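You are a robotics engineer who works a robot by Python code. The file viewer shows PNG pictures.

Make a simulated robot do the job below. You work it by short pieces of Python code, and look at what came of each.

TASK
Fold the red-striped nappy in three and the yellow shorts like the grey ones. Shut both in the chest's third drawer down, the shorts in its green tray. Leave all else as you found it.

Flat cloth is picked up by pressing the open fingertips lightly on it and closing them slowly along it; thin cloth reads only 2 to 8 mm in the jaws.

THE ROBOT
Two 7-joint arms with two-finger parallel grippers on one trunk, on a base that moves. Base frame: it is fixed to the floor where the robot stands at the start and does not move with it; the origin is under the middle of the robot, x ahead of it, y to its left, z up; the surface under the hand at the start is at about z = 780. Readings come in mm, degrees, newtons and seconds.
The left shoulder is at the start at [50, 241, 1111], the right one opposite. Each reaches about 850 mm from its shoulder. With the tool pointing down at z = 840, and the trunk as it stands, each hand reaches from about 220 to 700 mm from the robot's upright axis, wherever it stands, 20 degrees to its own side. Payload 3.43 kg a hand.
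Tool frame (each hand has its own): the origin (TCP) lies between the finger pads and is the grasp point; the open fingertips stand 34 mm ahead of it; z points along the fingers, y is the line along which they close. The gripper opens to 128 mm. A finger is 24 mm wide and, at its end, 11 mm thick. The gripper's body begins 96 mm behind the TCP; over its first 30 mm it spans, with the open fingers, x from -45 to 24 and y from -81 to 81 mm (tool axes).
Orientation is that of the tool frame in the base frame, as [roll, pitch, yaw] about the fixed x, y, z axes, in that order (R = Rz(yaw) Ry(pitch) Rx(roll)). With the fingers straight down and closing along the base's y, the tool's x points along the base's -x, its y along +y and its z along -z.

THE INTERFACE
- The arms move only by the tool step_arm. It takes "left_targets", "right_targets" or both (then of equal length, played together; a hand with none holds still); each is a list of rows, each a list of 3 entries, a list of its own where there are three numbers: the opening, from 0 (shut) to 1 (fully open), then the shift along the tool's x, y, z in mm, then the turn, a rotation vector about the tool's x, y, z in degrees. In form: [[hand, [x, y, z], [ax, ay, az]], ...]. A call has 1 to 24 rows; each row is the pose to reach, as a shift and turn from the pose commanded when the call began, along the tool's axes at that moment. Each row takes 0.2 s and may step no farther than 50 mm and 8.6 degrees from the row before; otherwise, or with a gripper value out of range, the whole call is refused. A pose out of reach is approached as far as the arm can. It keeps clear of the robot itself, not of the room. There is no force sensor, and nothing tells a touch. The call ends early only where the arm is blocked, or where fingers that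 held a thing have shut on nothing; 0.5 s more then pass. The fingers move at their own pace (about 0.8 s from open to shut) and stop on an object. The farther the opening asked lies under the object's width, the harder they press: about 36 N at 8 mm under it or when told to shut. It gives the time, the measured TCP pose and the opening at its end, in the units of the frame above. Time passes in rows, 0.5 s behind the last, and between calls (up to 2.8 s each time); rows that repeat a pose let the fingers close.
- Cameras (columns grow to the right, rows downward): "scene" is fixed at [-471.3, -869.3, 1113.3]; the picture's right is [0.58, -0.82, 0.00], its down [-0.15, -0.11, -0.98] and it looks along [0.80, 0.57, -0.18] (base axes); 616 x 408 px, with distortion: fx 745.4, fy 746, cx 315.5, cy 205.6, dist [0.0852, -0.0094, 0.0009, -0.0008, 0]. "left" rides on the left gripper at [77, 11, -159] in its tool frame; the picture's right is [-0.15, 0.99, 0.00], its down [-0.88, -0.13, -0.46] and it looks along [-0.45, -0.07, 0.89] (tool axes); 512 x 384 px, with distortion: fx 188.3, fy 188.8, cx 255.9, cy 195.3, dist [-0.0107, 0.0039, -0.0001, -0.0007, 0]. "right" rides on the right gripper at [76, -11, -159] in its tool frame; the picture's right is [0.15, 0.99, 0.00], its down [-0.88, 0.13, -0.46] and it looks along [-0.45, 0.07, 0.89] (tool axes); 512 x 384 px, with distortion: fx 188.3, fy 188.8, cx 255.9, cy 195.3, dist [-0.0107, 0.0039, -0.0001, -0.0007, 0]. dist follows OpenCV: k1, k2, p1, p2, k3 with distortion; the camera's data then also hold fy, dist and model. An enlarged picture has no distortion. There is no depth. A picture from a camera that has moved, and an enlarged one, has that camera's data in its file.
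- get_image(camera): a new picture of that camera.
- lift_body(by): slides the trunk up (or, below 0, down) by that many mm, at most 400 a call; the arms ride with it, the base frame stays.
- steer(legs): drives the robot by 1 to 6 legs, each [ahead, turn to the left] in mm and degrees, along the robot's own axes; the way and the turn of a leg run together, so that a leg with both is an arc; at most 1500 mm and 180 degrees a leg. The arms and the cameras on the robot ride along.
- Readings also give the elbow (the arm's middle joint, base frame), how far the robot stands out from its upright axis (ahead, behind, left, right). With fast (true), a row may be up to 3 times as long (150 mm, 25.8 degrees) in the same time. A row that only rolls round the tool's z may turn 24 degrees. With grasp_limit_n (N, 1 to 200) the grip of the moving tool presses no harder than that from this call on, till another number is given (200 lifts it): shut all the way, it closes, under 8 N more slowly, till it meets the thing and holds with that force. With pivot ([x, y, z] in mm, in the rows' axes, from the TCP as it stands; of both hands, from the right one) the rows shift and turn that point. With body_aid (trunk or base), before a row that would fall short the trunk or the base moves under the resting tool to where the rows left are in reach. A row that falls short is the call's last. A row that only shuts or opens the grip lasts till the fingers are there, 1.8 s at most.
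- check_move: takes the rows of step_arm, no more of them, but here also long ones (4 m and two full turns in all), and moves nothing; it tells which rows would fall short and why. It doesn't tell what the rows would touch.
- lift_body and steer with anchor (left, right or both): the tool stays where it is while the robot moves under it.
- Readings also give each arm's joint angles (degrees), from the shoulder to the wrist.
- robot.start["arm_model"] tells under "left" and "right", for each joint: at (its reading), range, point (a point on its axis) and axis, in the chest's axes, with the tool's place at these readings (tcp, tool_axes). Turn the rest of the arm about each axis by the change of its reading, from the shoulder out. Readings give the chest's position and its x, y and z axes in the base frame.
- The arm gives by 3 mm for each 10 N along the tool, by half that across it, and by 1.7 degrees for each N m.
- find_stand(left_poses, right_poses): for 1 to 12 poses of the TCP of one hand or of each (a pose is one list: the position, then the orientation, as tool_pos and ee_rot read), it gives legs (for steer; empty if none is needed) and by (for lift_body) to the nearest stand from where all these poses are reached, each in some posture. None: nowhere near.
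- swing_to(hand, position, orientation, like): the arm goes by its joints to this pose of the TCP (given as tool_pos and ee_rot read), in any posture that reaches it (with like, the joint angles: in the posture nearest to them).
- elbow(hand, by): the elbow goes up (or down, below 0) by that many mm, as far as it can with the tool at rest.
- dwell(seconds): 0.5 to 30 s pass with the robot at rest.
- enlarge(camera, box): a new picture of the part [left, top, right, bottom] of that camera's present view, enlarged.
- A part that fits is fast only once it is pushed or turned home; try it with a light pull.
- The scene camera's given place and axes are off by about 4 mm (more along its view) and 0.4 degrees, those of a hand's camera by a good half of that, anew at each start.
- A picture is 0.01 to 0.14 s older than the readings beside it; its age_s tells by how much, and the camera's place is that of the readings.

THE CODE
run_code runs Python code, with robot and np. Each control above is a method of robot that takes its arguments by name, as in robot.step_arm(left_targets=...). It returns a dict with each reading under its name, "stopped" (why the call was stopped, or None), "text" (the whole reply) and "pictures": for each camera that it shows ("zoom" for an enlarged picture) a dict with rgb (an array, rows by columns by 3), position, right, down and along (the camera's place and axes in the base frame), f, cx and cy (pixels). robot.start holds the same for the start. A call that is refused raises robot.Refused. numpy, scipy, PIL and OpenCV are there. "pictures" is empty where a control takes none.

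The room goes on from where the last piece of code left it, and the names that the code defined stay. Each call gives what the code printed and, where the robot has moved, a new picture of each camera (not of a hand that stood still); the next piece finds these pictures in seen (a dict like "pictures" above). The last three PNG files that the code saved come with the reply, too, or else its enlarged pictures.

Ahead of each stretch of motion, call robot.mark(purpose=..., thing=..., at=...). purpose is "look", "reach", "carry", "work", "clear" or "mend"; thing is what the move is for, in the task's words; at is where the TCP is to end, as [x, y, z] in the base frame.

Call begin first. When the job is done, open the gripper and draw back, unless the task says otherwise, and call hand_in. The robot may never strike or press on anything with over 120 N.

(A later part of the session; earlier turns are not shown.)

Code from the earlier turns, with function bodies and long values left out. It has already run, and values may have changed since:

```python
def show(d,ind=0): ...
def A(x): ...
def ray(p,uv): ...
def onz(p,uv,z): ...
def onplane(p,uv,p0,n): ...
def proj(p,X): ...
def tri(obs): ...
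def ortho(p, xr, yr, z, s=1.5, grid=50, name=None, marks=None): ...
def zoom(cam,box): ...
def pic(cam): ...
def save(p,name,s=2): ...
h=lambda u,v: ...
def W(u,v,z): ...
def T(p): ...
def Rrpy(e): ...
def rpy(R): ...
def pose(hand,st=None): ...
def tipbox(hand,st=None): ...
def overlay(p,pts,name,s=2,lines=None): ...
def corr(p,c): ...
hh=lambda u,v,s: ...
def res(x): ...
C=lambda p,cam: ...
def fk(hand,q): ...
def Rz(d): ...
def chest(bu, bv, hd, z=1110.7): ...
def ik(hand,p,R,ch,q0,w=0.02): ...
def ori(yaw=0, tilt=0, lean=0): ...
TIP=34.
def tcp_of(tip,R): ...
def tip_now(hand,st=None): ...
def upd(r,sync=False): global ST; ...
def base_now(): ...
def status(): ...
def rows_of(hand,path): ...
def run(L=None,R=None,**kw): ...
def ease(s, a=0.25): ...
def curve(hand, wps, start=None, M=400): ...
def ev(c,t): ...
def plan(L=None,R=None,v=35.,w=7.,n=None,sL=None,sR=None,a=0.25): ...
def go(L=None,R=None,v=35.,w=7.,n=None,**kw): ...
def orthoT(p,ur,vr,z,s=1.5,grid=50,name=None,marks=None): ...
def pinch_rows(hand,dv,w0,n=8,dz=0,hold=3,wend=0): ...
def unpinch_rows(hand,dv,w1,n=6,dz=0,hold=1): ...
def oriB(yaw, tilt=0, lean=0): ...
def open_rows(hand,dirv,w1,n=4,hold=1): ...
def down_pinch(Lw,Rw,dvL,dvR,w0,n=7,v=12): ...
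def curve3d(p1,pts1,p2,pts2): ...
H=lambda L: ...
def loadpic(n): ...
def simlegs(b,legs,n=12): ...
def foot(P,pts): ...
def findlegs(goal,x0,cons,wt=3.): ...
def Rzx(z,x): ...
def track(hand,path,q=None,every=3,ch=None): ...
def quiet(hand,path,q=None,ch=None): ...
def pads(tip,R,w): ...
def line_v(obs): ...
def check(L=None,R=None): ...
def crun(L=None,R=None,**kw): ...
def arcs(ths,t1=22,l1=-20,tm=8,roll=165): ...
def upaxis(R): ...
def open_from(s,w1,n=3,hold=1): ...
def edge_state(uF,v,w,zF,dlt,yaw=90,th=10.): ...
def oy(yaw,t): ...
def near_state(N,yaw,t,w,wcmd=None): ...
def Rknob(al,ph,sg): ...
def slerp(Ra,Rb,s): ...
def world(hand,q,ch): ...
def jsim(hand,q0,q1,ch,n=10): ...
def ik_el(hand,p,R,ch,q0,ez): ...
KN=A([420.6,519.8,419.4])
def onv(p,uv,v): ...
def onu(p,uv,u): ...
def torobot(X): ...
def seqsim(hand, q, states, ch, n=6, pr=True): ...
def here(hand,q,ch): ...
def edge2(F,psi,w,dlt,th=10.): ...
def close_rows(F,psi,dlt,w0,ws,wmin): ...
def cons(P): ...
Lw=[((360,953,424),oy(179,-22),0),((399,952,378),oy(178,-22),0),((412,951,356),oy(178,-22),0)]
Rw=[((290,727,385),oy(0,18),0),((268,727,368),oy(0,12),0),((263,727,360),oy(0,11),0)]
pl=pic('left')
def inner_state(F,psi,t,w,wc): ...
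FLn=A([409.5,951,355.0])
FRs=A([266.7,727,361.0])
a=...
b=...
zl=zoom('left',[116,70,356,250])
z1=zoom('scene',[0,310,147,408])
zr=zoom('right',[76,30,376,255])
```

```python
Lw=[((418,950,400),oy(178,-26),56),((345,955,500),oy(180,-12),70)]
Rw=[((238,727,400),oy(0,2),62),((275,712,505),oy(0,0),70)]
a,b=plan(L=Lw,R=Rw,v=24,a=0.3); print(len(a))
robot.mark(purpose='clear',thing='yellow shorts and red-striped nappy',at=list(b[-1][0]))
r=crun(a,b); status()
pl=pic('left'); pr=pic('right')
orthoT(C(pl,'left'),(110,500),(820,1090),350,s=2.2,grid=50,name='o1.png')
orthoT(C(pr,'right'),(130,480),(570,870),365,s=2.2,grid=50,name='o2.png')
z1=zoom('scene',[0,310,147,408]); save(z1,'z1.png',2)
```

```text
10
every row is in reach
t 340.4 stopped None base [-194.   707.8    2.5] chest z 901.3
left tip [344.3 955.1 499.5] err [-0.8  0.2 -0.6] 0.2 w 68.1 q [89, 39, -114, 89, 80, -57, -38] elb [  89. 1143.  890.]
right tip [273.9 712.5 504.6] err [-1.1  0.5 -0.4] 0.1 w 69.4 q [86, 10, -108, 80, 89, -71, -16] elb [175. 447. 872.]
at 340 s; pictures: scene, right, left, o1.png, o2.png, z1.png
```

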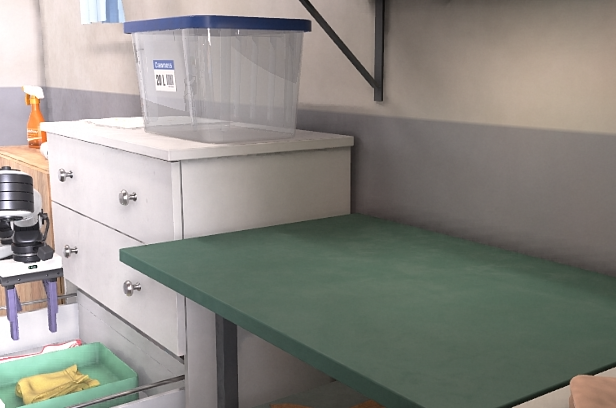

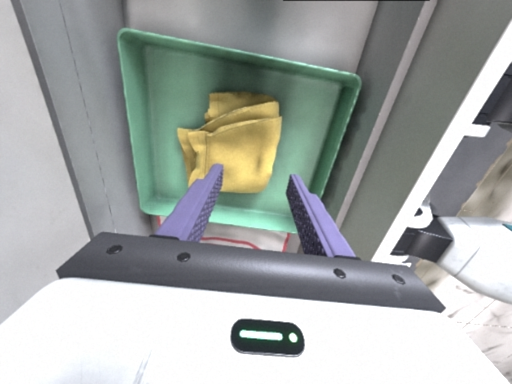

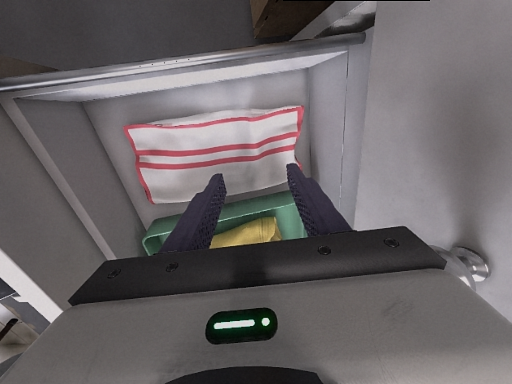

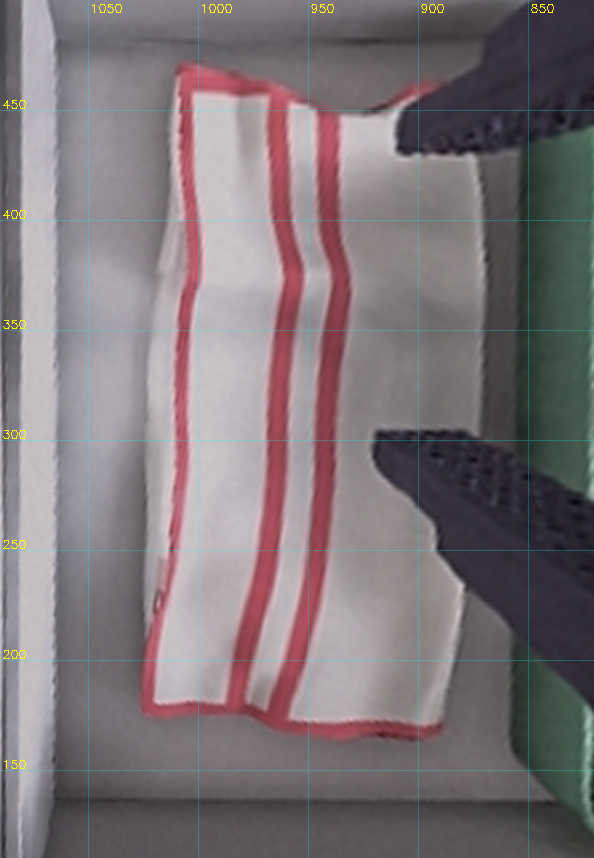

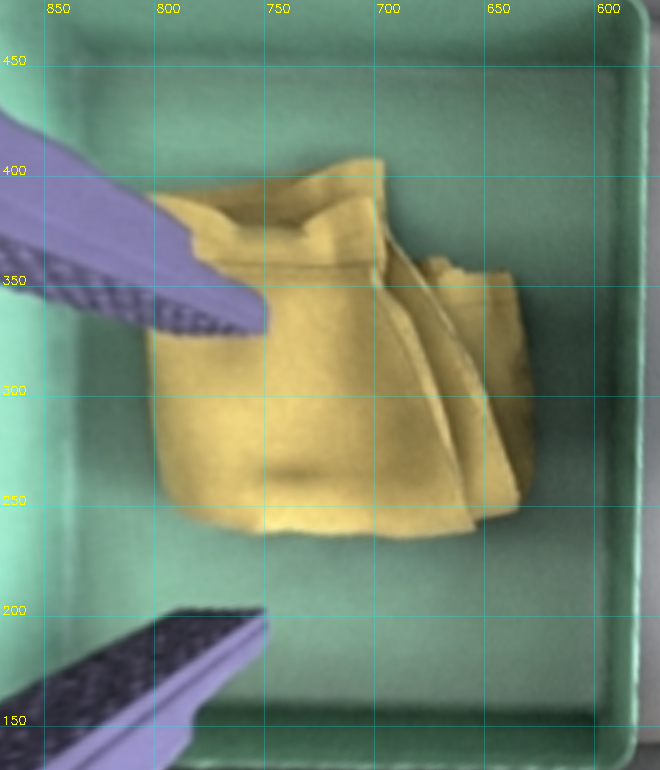

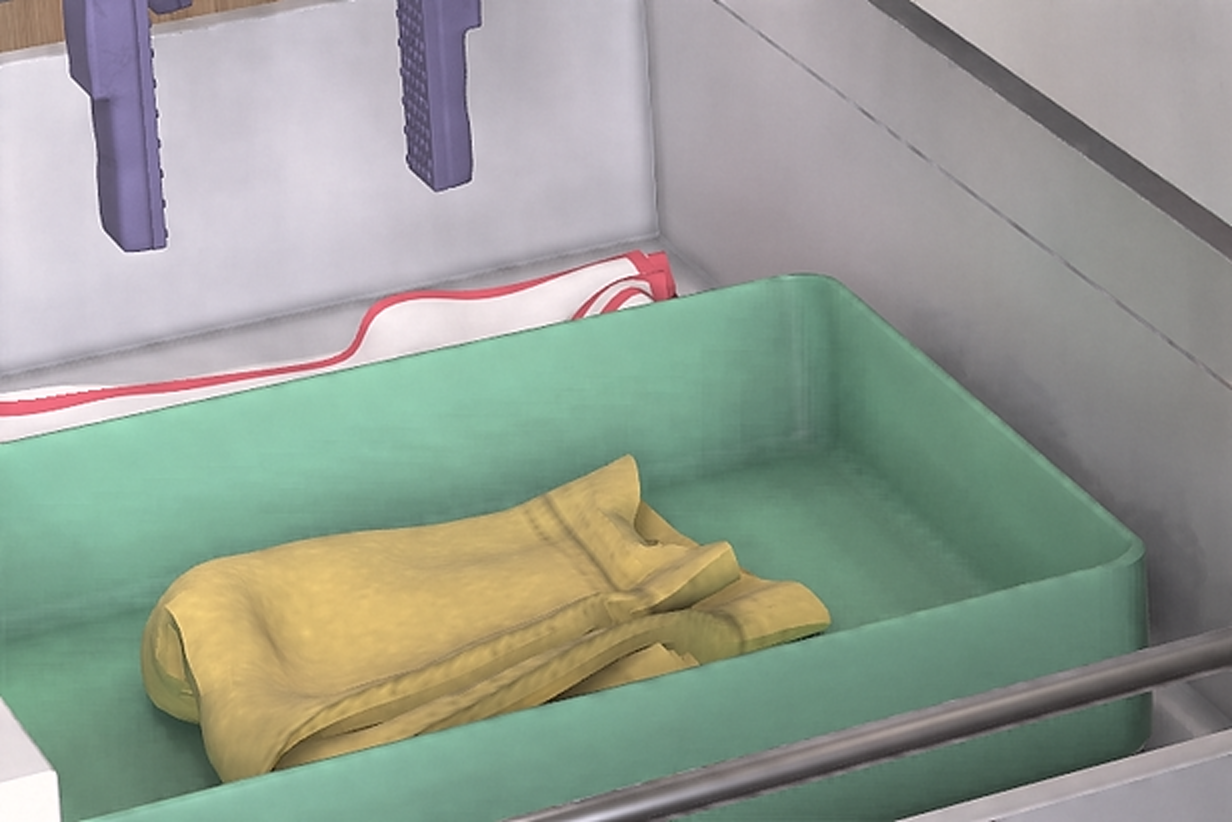

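```python
zl=zoom('left',[110,85,330,250]); save(zl,'zl.png',2)
zr=zoom('right',[150,70,320,205]); save(zr,'zr.png',2)
z1=zoom('scene',[10,355,90,408]); save(z1,'z1.png',2)
```

```text
at 340 s; pictures: zl.png, zr.png, z1.png
```

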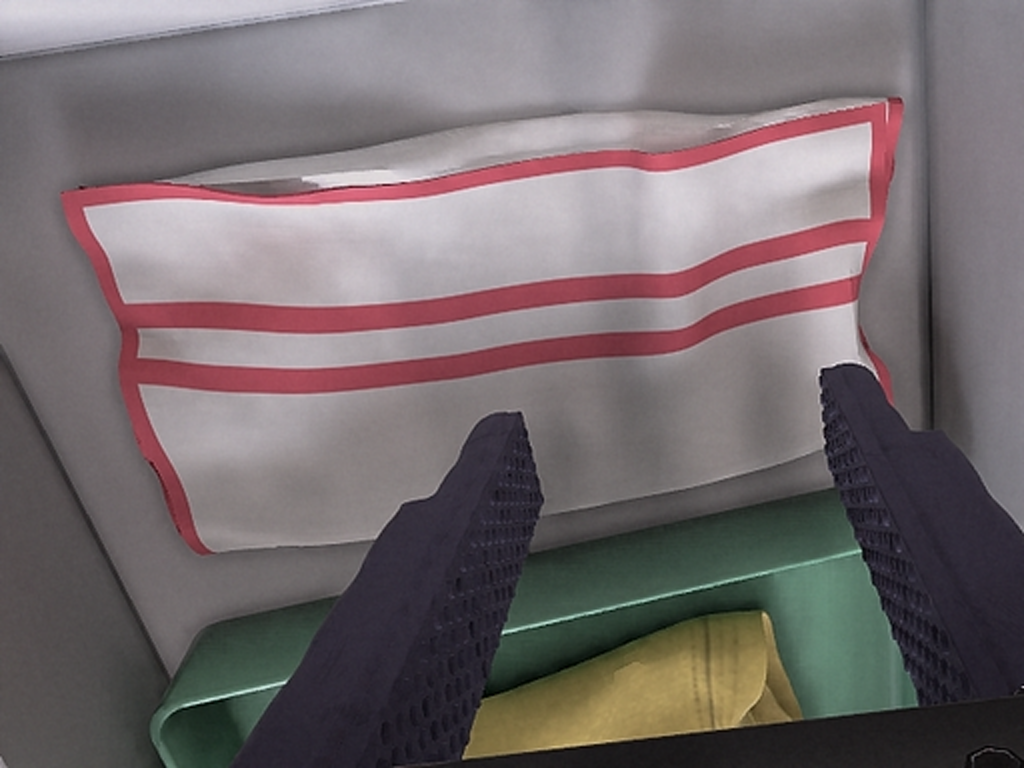

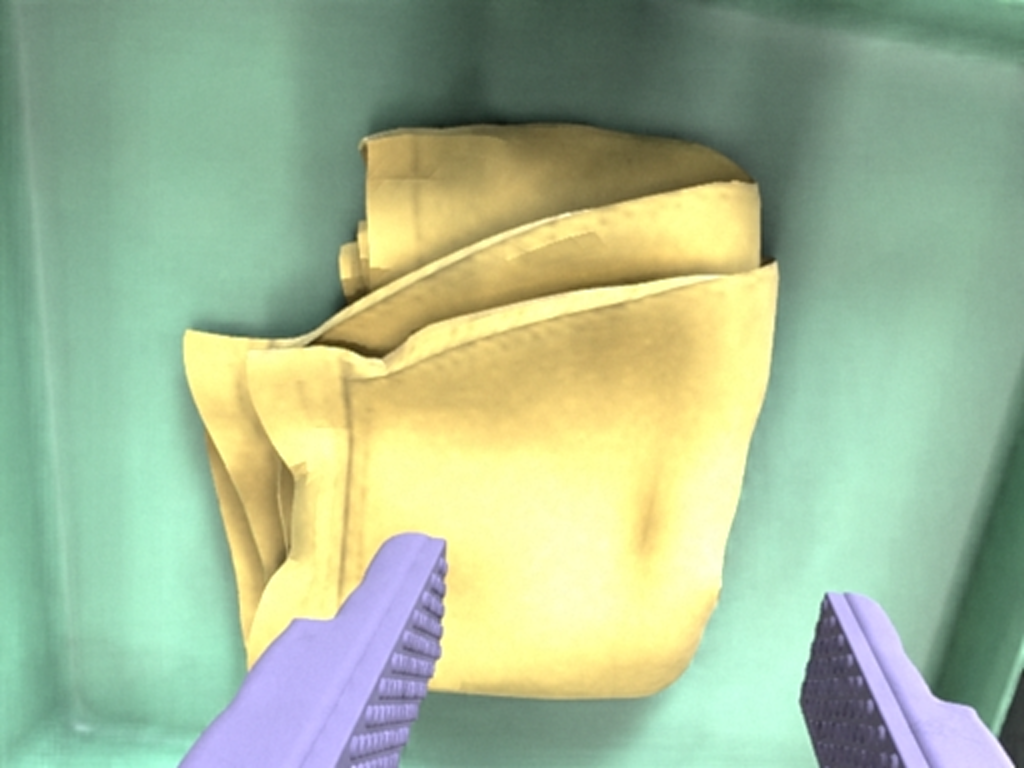

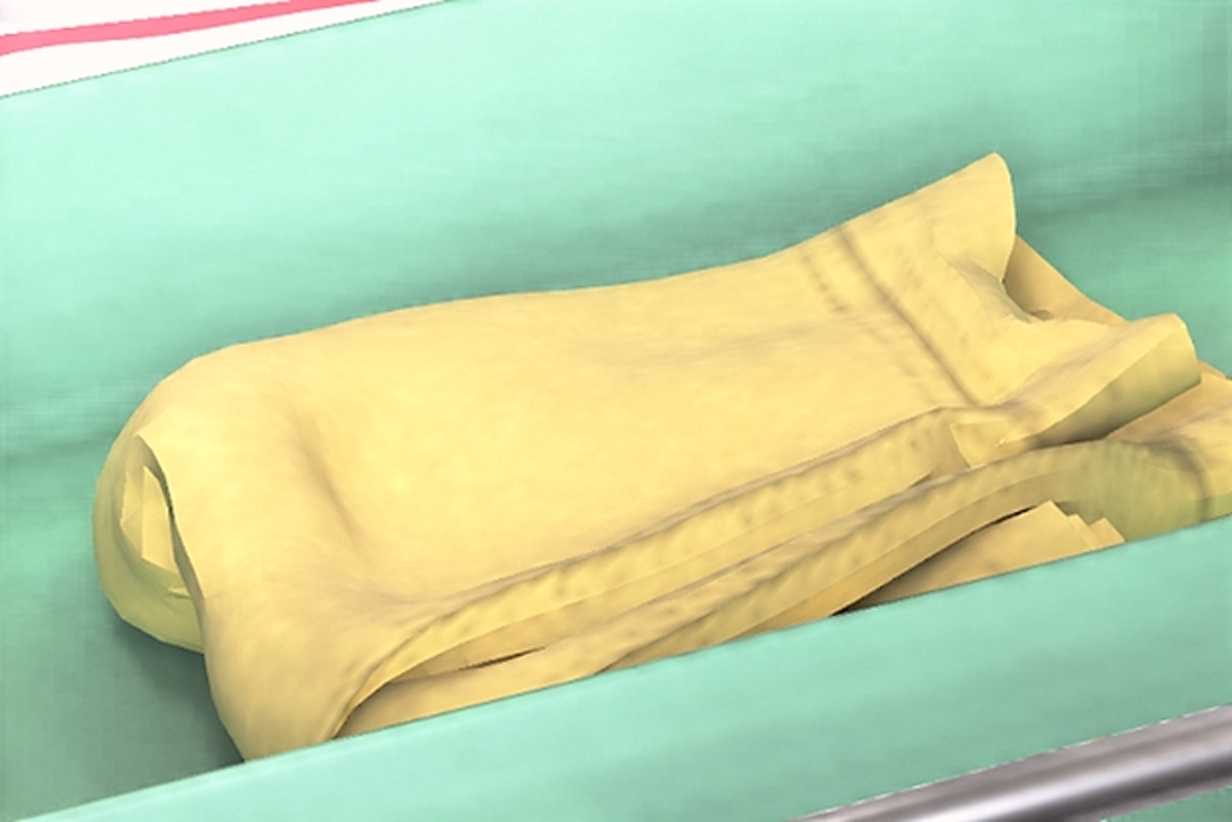

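```python
czr=C(zr,'right'); czl=C(zl,'left'); c1=C(z1,'scene')
z2=zoom('scene',[0,310,147,408]); c2=C(z2,'scene')
for nm,pa,pb in [('waist corner, upper half',(250,350),(733,545)),('waist corner, lower half',(187,330),(830,625))]:
    X,e=tri([(czr,h(*pa)),(c2,h(*pb))]); print(nm,T(X).round(),e)
X,e=tri([(czl,h(768,614)),(c2,h(631,456))]); print('waist, centre fold',T(X).round(),e)
for nm,p,z in [('fold corner outer',(777,262),362),('fold corner inner',(757,183),358),('hem corner inner leg',(364,143),360),('hem corner outer leg',(341,245),353),('fold, left corner',(660,692),368)]:
    print(nm,T(onz(czr,H([p]),z))[0].round())
print('nappy corners',T(onz(czl,H([(63,192),(205,553),(903,98),(895,405)]),355)).round().tolist())
print('nappy wave',curve3d(c2,H([(200,382),(340,355),(400,297),(500,290),(630,255)]),czl,H([(70,190),(280,200),(450,182),(620,155),(680,158),(780,125),(890,103)])))
```

```text
waist corner, upper half [383. 694. 390.] [2.2 2.2]
waist corner, lower half [411. 698. 357.] [1.6 1.6]
waist, centre fold [392. 811. 375.] [2.5 2.5]
fold corner outer [239. 654. 362.]
fold corner inner [248. 635. 358.]
hem corner inner leg [358. 640. 360.]
hem corner outer leg [365. 668. 353.]
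fold, left corner [251. 792. 368.]
nappy corners [[179.0, 1025.0, 355.0], [173.0, 891.0, 355.0], [470.0, 1009.0, 355.0], [462.0, 888.0, 355.0]]
nappy wave [[ 322.  1007.3  352.4    0.1]
 [ 365.1 1005.8  351.8    0. ]
 [ 384.4 1002.9  368.     0. ]
 [ 417.4 1007.3  361.5    0.1]
 [ 460.7 1008.4  363.5    0.1]]
at 340 s; pictures: 470_zoom.png
```

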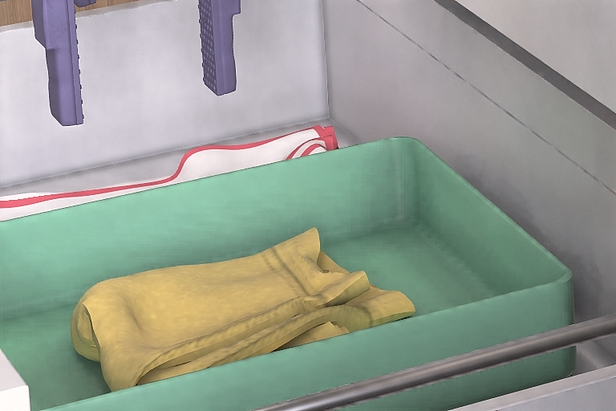

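```python
def push_tip(uc,t,v=545.,zc=490.): return (uc-11*np.cos(np.radians(t)),v,zc-11*np.sin(np.radians(t)))
Rw=[((215,640,575),oy(0,0),40),((95,555,572),oy(0,2),0),((74,545,535),oy(0,6),0),(push_tip(96,10),oy(0,10),0)]
Lw=[((290,965,580),oy(180,-8),70),((215,975,650),oy(180,-5),70)]
_,b=plan(R=Rw,v=26,a=0.25); a,_=plan(L=Lw,v=26,n=len(b)); print(len(a),len(b))
track('right',b,every=3); track('left',a,every=5)
print([T(p+R[:,2]*TIP).round().tolist() for p,R,o in b])
robot.mark(purpose='reach',thing="chest's third drawer",at=list(b[-1][0]))
r=crun(a,b); status()
```

```text
19 19
right 0 0 [86, 11, -108, 81, 89, -71, -16] [175. 444. 874.]
right 3 0 [90, 16, -107, 90, 90, -73, -14] [172. 415. 895.]
right 6 0 [95, 27, -106, 107, 90, -75, -8] [155. 358. 921.]
right 9 0 [97, 38, -109, 125, 85, -75, -1] [129. 306. 925.]
right 12 0 [97, 47, -113, 141, 77, -76, 8] [ 99. 264. 921.]
right 13 8 [90, 48, -111, 143, 69, -78, 10] [ 96. 260. 893.]
right 14 10 [80, 49, -109, 143, 60, -81, 11] [ 89. 258. 857.]
right 15 6 [73, 50, -108, 143, 51, -83, 11] [ 81. 255. 834.]
right 18 0 [70, 50, -111, 142, 43, -81, 12] [ 76. 255. 822.]
left 0 0 [90, 39, -114, 89, 80, -58, -38] [  89. 1142.  891.]
left 5 0 [95, 43, -113, 96, 83, -63, -37] [  74. 1160.  913.]
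left 10 0 [102, 50, -112, 106, 88, -71, -36] [  46. 1185.  939.]
left 15 0 [108, 56, -110, 116, 93, -78, -34] [  14. 1206.  954.]
left 18 0 [110, 57, -110, 118, 94, -80, -34] [   8. 1210.  956.]
[[274.0, 711.0, 507.0], [272.0, 706.0, 514.0], [268.0, 699.0, 525.0], [261.0, 689.0, 539.0], [250.0, 676.0, 555.0], [235.0, 660.0, 569.0], [217.0, 642.0, 575.0], [198.0, 625.0, 575.0], [177.0, 610.0, 575.0], [156.0, 595.0, 574.0], [135.0, 580.0, 574.0], [114.0, 566.0, 573.0], [92.0, 554.0, 571.0], [78.0, 547.0, 553.0], [74.0, 545.0, 530.0], [77.0, 545.0, 511.0], [81.0, 545.0, 498.0], [84.0, 545.0, 491.0], [85.0, 545.0, 488.0]]
right hand would fall short: row 14, 15, 16 (row 14: joint 4 at its end (1 is at the shoulder); short by 9.0 mm and 1.0 degrees; another posture of the arm reaches the last pose; with body_aid the robot looks for a place from which the rows are in reach)
Traceback (most recent call last):
  File "code149", line 8, in <module>
    r=crun(a,b); status()
  File "code66", line 8, in crun
    if not check(L,R): raise RuntimeError('not in reach')
                       ^^^^^^^^^^^^^^^^^^^^^^^^^^^^^^^^^^
RuntimeError: not in reach
at 340 s; pictures: scene
```

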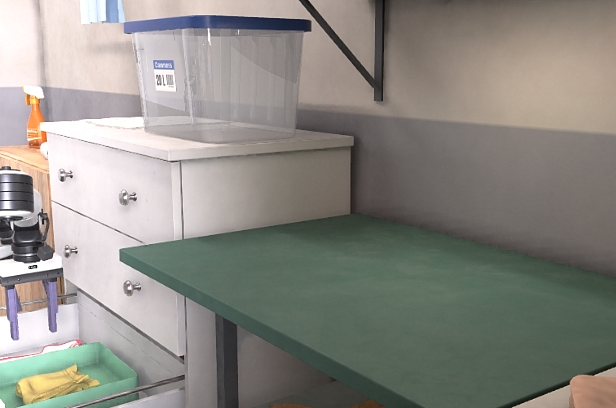

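```python
robot.mark(purpose='reach',thing="chest's third drawer",at=list(tcp_of(push_tip(96,10),oy(0,10))))
r=robot.lift_body(by=100); upd(r,True)
Rw=[((170,620,592),oy(0,1),25),((90,553,570),oy(0,3),0),((74,545,533),oy(0,6),0),(push_tip(96,10),oy(0,10),0)]
Lw=[((225,975,650),oy(180,-5),70)]
_,b=plan(R=Rw,v=28,a=0.25); a,_=plan(L=Lw,v=26,n=len(b)); print(len(a),len(b))
print([T(p+R[:,2]*TIP).round().tolist() for p,R,o in b])
r=crun(a,b); status()
```

```text
17 17
[[271.0, 710.0, 604.0], [265.0, 704.0, 603.0], [253.0, 693.0, 602.0], [237.0, 679.0, 601.0], [217.0, 661.0, 599.0], [198.0, 644.0, 596.0], [178.0, 627.0, 593.0], [158.0, 610.0, 590.0], [139.0, 593.0, 586.0], [119.0, 576.0, 582.0], [99.0, 560.0, 576.0], [82.0, 549.0, 560.0], [74.0, 545.0, 536.0], [76.0, 545.0, 515.0], [80.0, 545.0, 500.0], [84.0, 545.0, 491.0], [85.0, 545.0, 488.0]]
every row is in reach
t 345.9 stopped None base [-194.   707.8    2.5] chest z 1001.3
left tip [225.2 975.1 651.2] err [0.3 0.1 1.2] 0.2 w 68.1 q [99, 54, -116, 114, 82, -68, -32] elb [  30. 1199. 1023.]
right tip [ 85.3 545.8 487.7] err [ 0.2  0.7 -0.4] 0.3 w 0.0 q [66, 42, -124, 126, 31, -68, 18] elb [ 90. 283. 893.]
at 346 s; pictures: scene, right, left
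```

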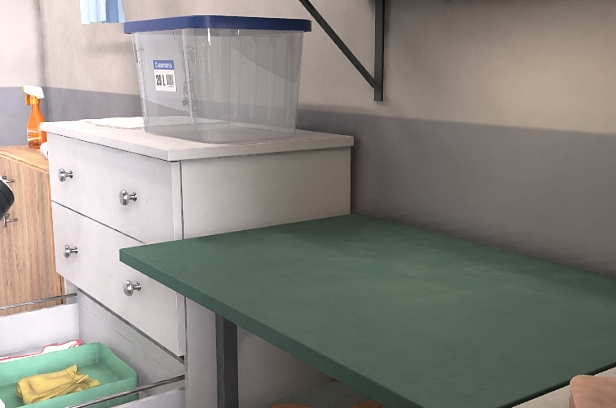

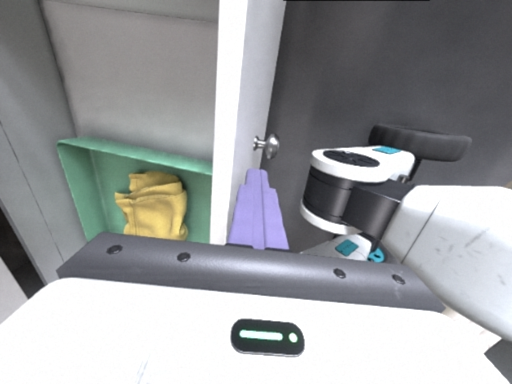

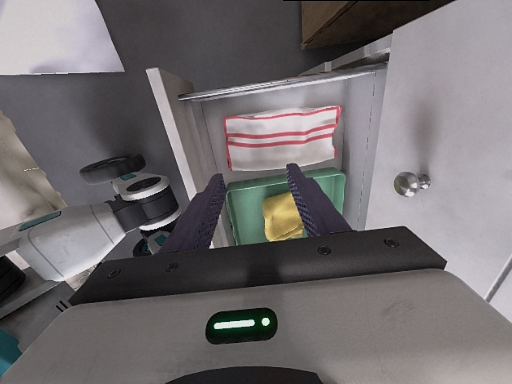

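```python
wp=[(push_tip(u,t),oy(0,t),0) for u,t in[(125,13),(230,30),(335,46),(436,56)]]
_,b=plan(R=wp,v=20,a=0.25); print(len(b))
robot.mark(purpose='work',thing="chest's third drawer",at=list(tcp_of(push_tip(448,56),oy(0,56))))
r=crun(None,b); status()
z1=zoom('scene',[40,250,220,408]); save(z1,'z1.png',2)
```

```text
22
every row is in reach
t 350.8 stopped None base [-193.9  707.8    2.5] chest z 1000.6
left tip [225.3 975.  651. ] err [ 0.3 -0.   1. ] 0.2 w 68.1 q [99, 54, -116, 114, 83, -68, -32] elb [  30. 1199. 1022.]
right tip [430.  545.4 481.1] err [0.2 0.4 0.2] 0.2 w 0.0 q [60, 26, -118, 75, -10, -53, 33] elb [113. 358. 848.]
at 351 s; pictures: scene, right, z1.png
```

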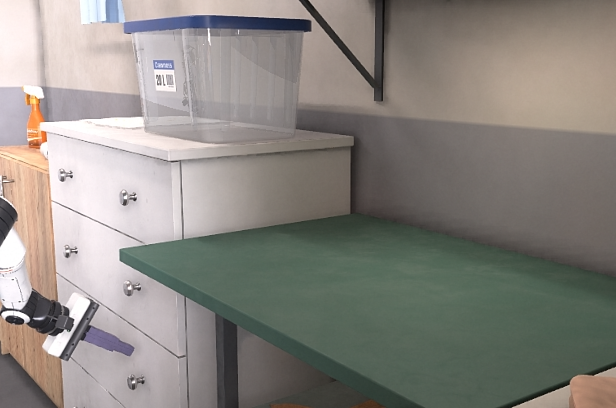

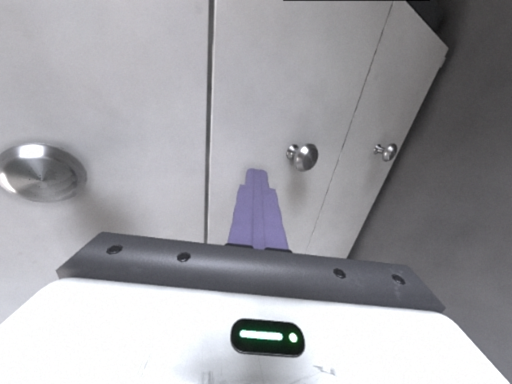

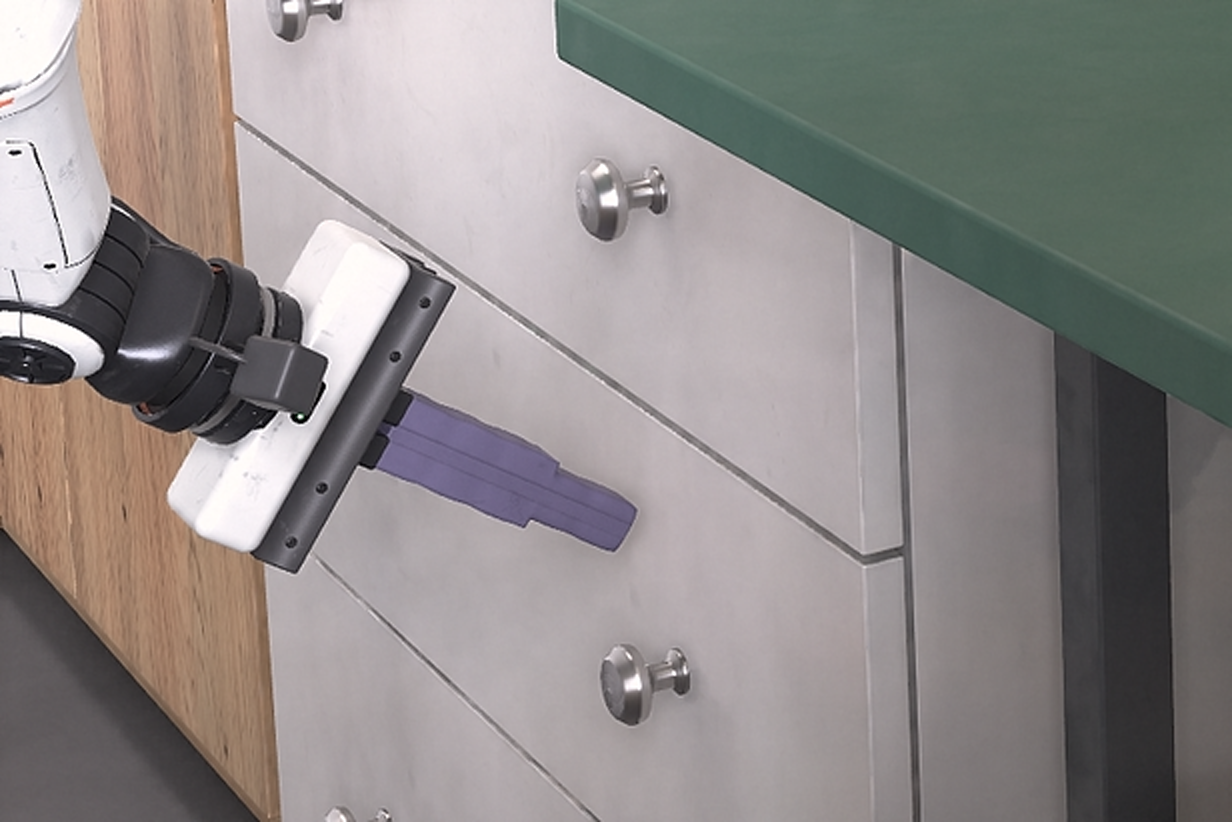

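```python
Rw=[((380,540,515),oy(0,52),50),((250,520,600),oy(0,30),100)]
Lw=[((200,975,690),oy(180,-5),100)]
_,b=plan(R=Rw,v=32,a=0.25); a,_=plan(L=Lw,v=26,n=len(b))
robot.mark(purpose='clear',thing="chest's third drawer",at=list(b[-1][0]))
r=crun(a,b); status()
z1=zoom('scene',[155,335,215,375]); save(z1,'z1.png',2)
pl=pic('left'); pr=pic('right'); save(pl,'l.png'); save(pr,'r.png')
print(proj(C(pr,'right'),[W(*KN)]),proj(C(pl,'left'),[W(420.6,922,419.4)]))
```

```text
every row is in reach
t 353.4 stopped None base [-194.   707.8    2.5] chest z 1000.6
left tip [199.9 974.7 691.1] err [-0.1 -0.3  1.1] 0.2 w 99.1 q [104, 58, -114, 121, 85, -73, -30] elb [   9. 1213. 1035.]
right tip [249.8 520.2 600.2] err [-0.3  0.1  0.2] 0.3 w 98.5 q [83, 51, -120, 128, 30, -68, 11] elb [ 83. 250. 964.]
[[229.98121596 133.77111971]] [[335.03845692 144.12520157]]
at 353 s; pictures: scene, right, left, z1.png, l.png, r.png
```

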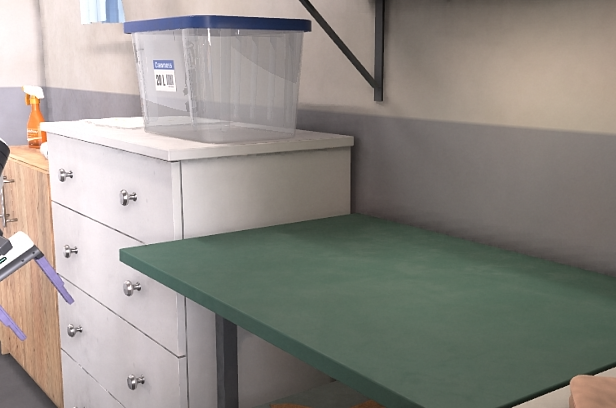

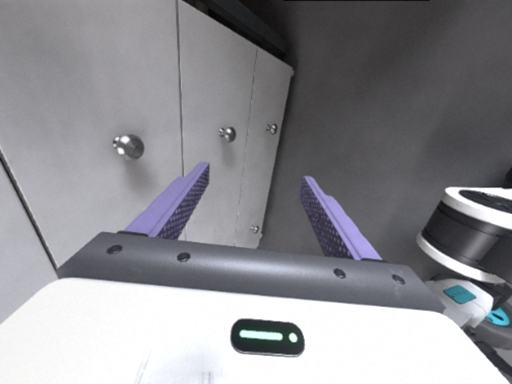

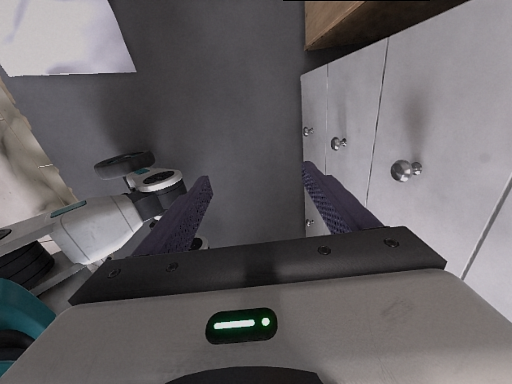

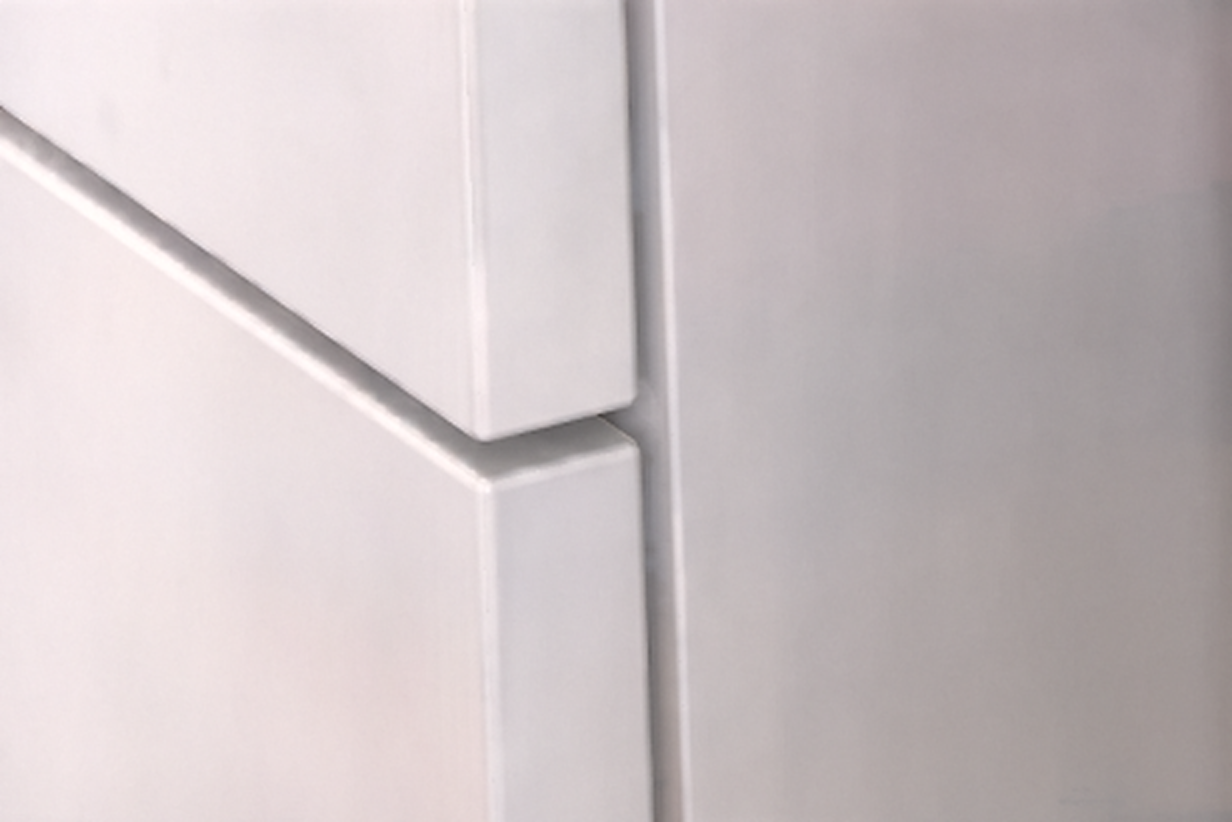

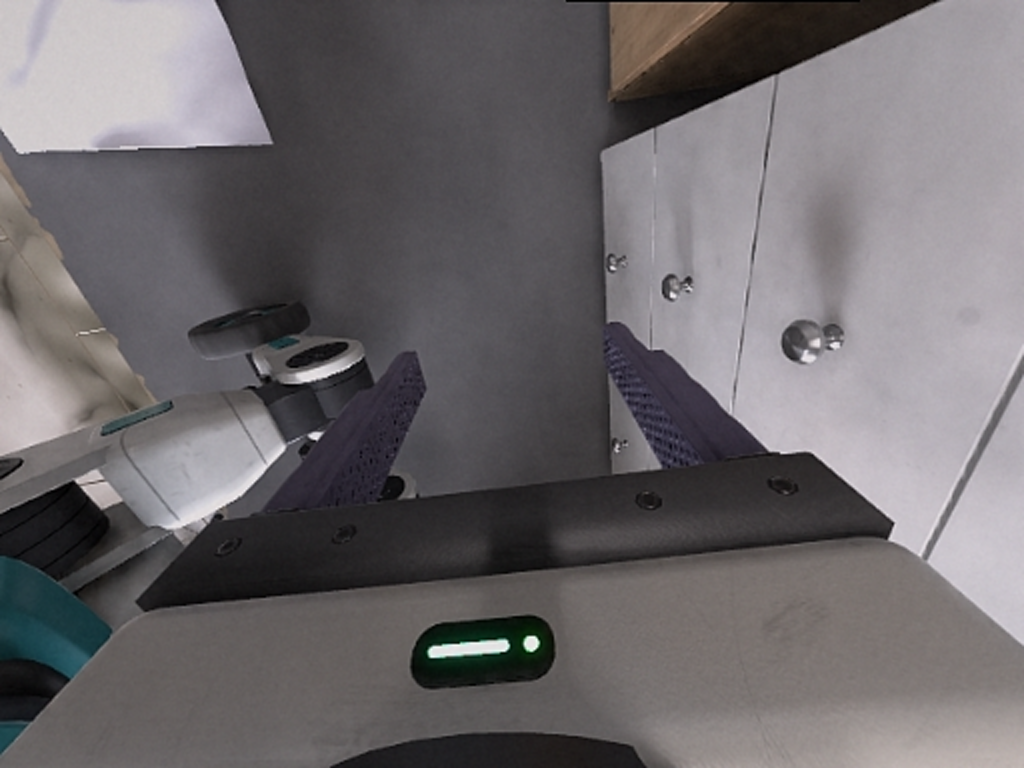

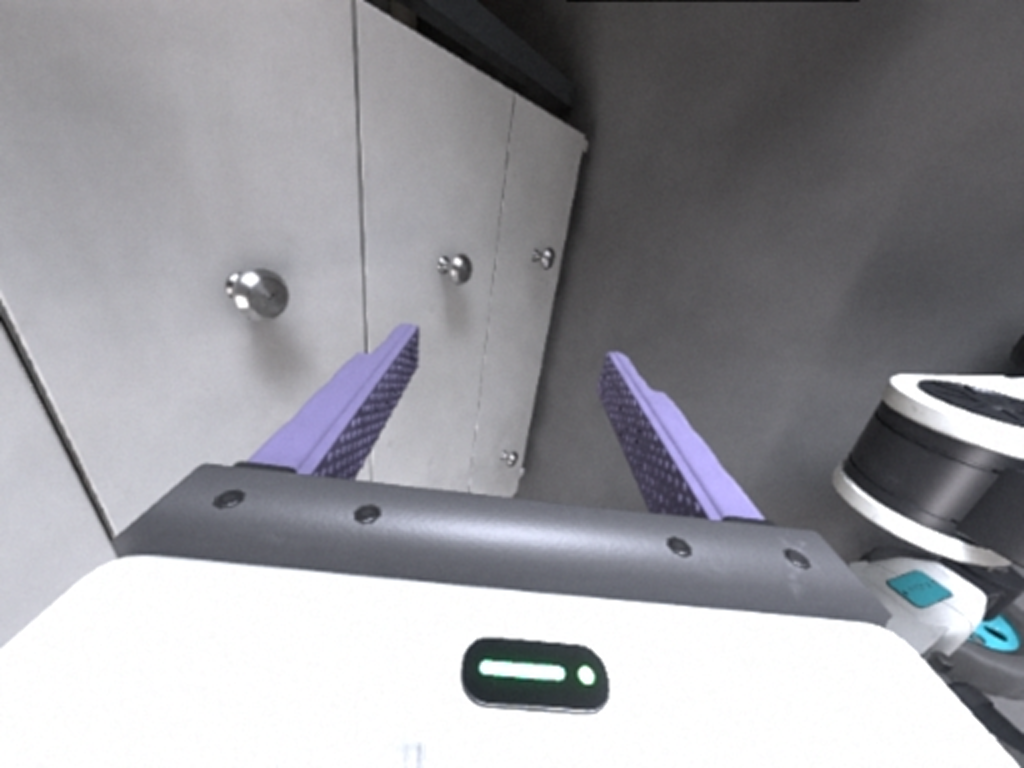

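Request:
hand_in()

```text
Handed in.
```

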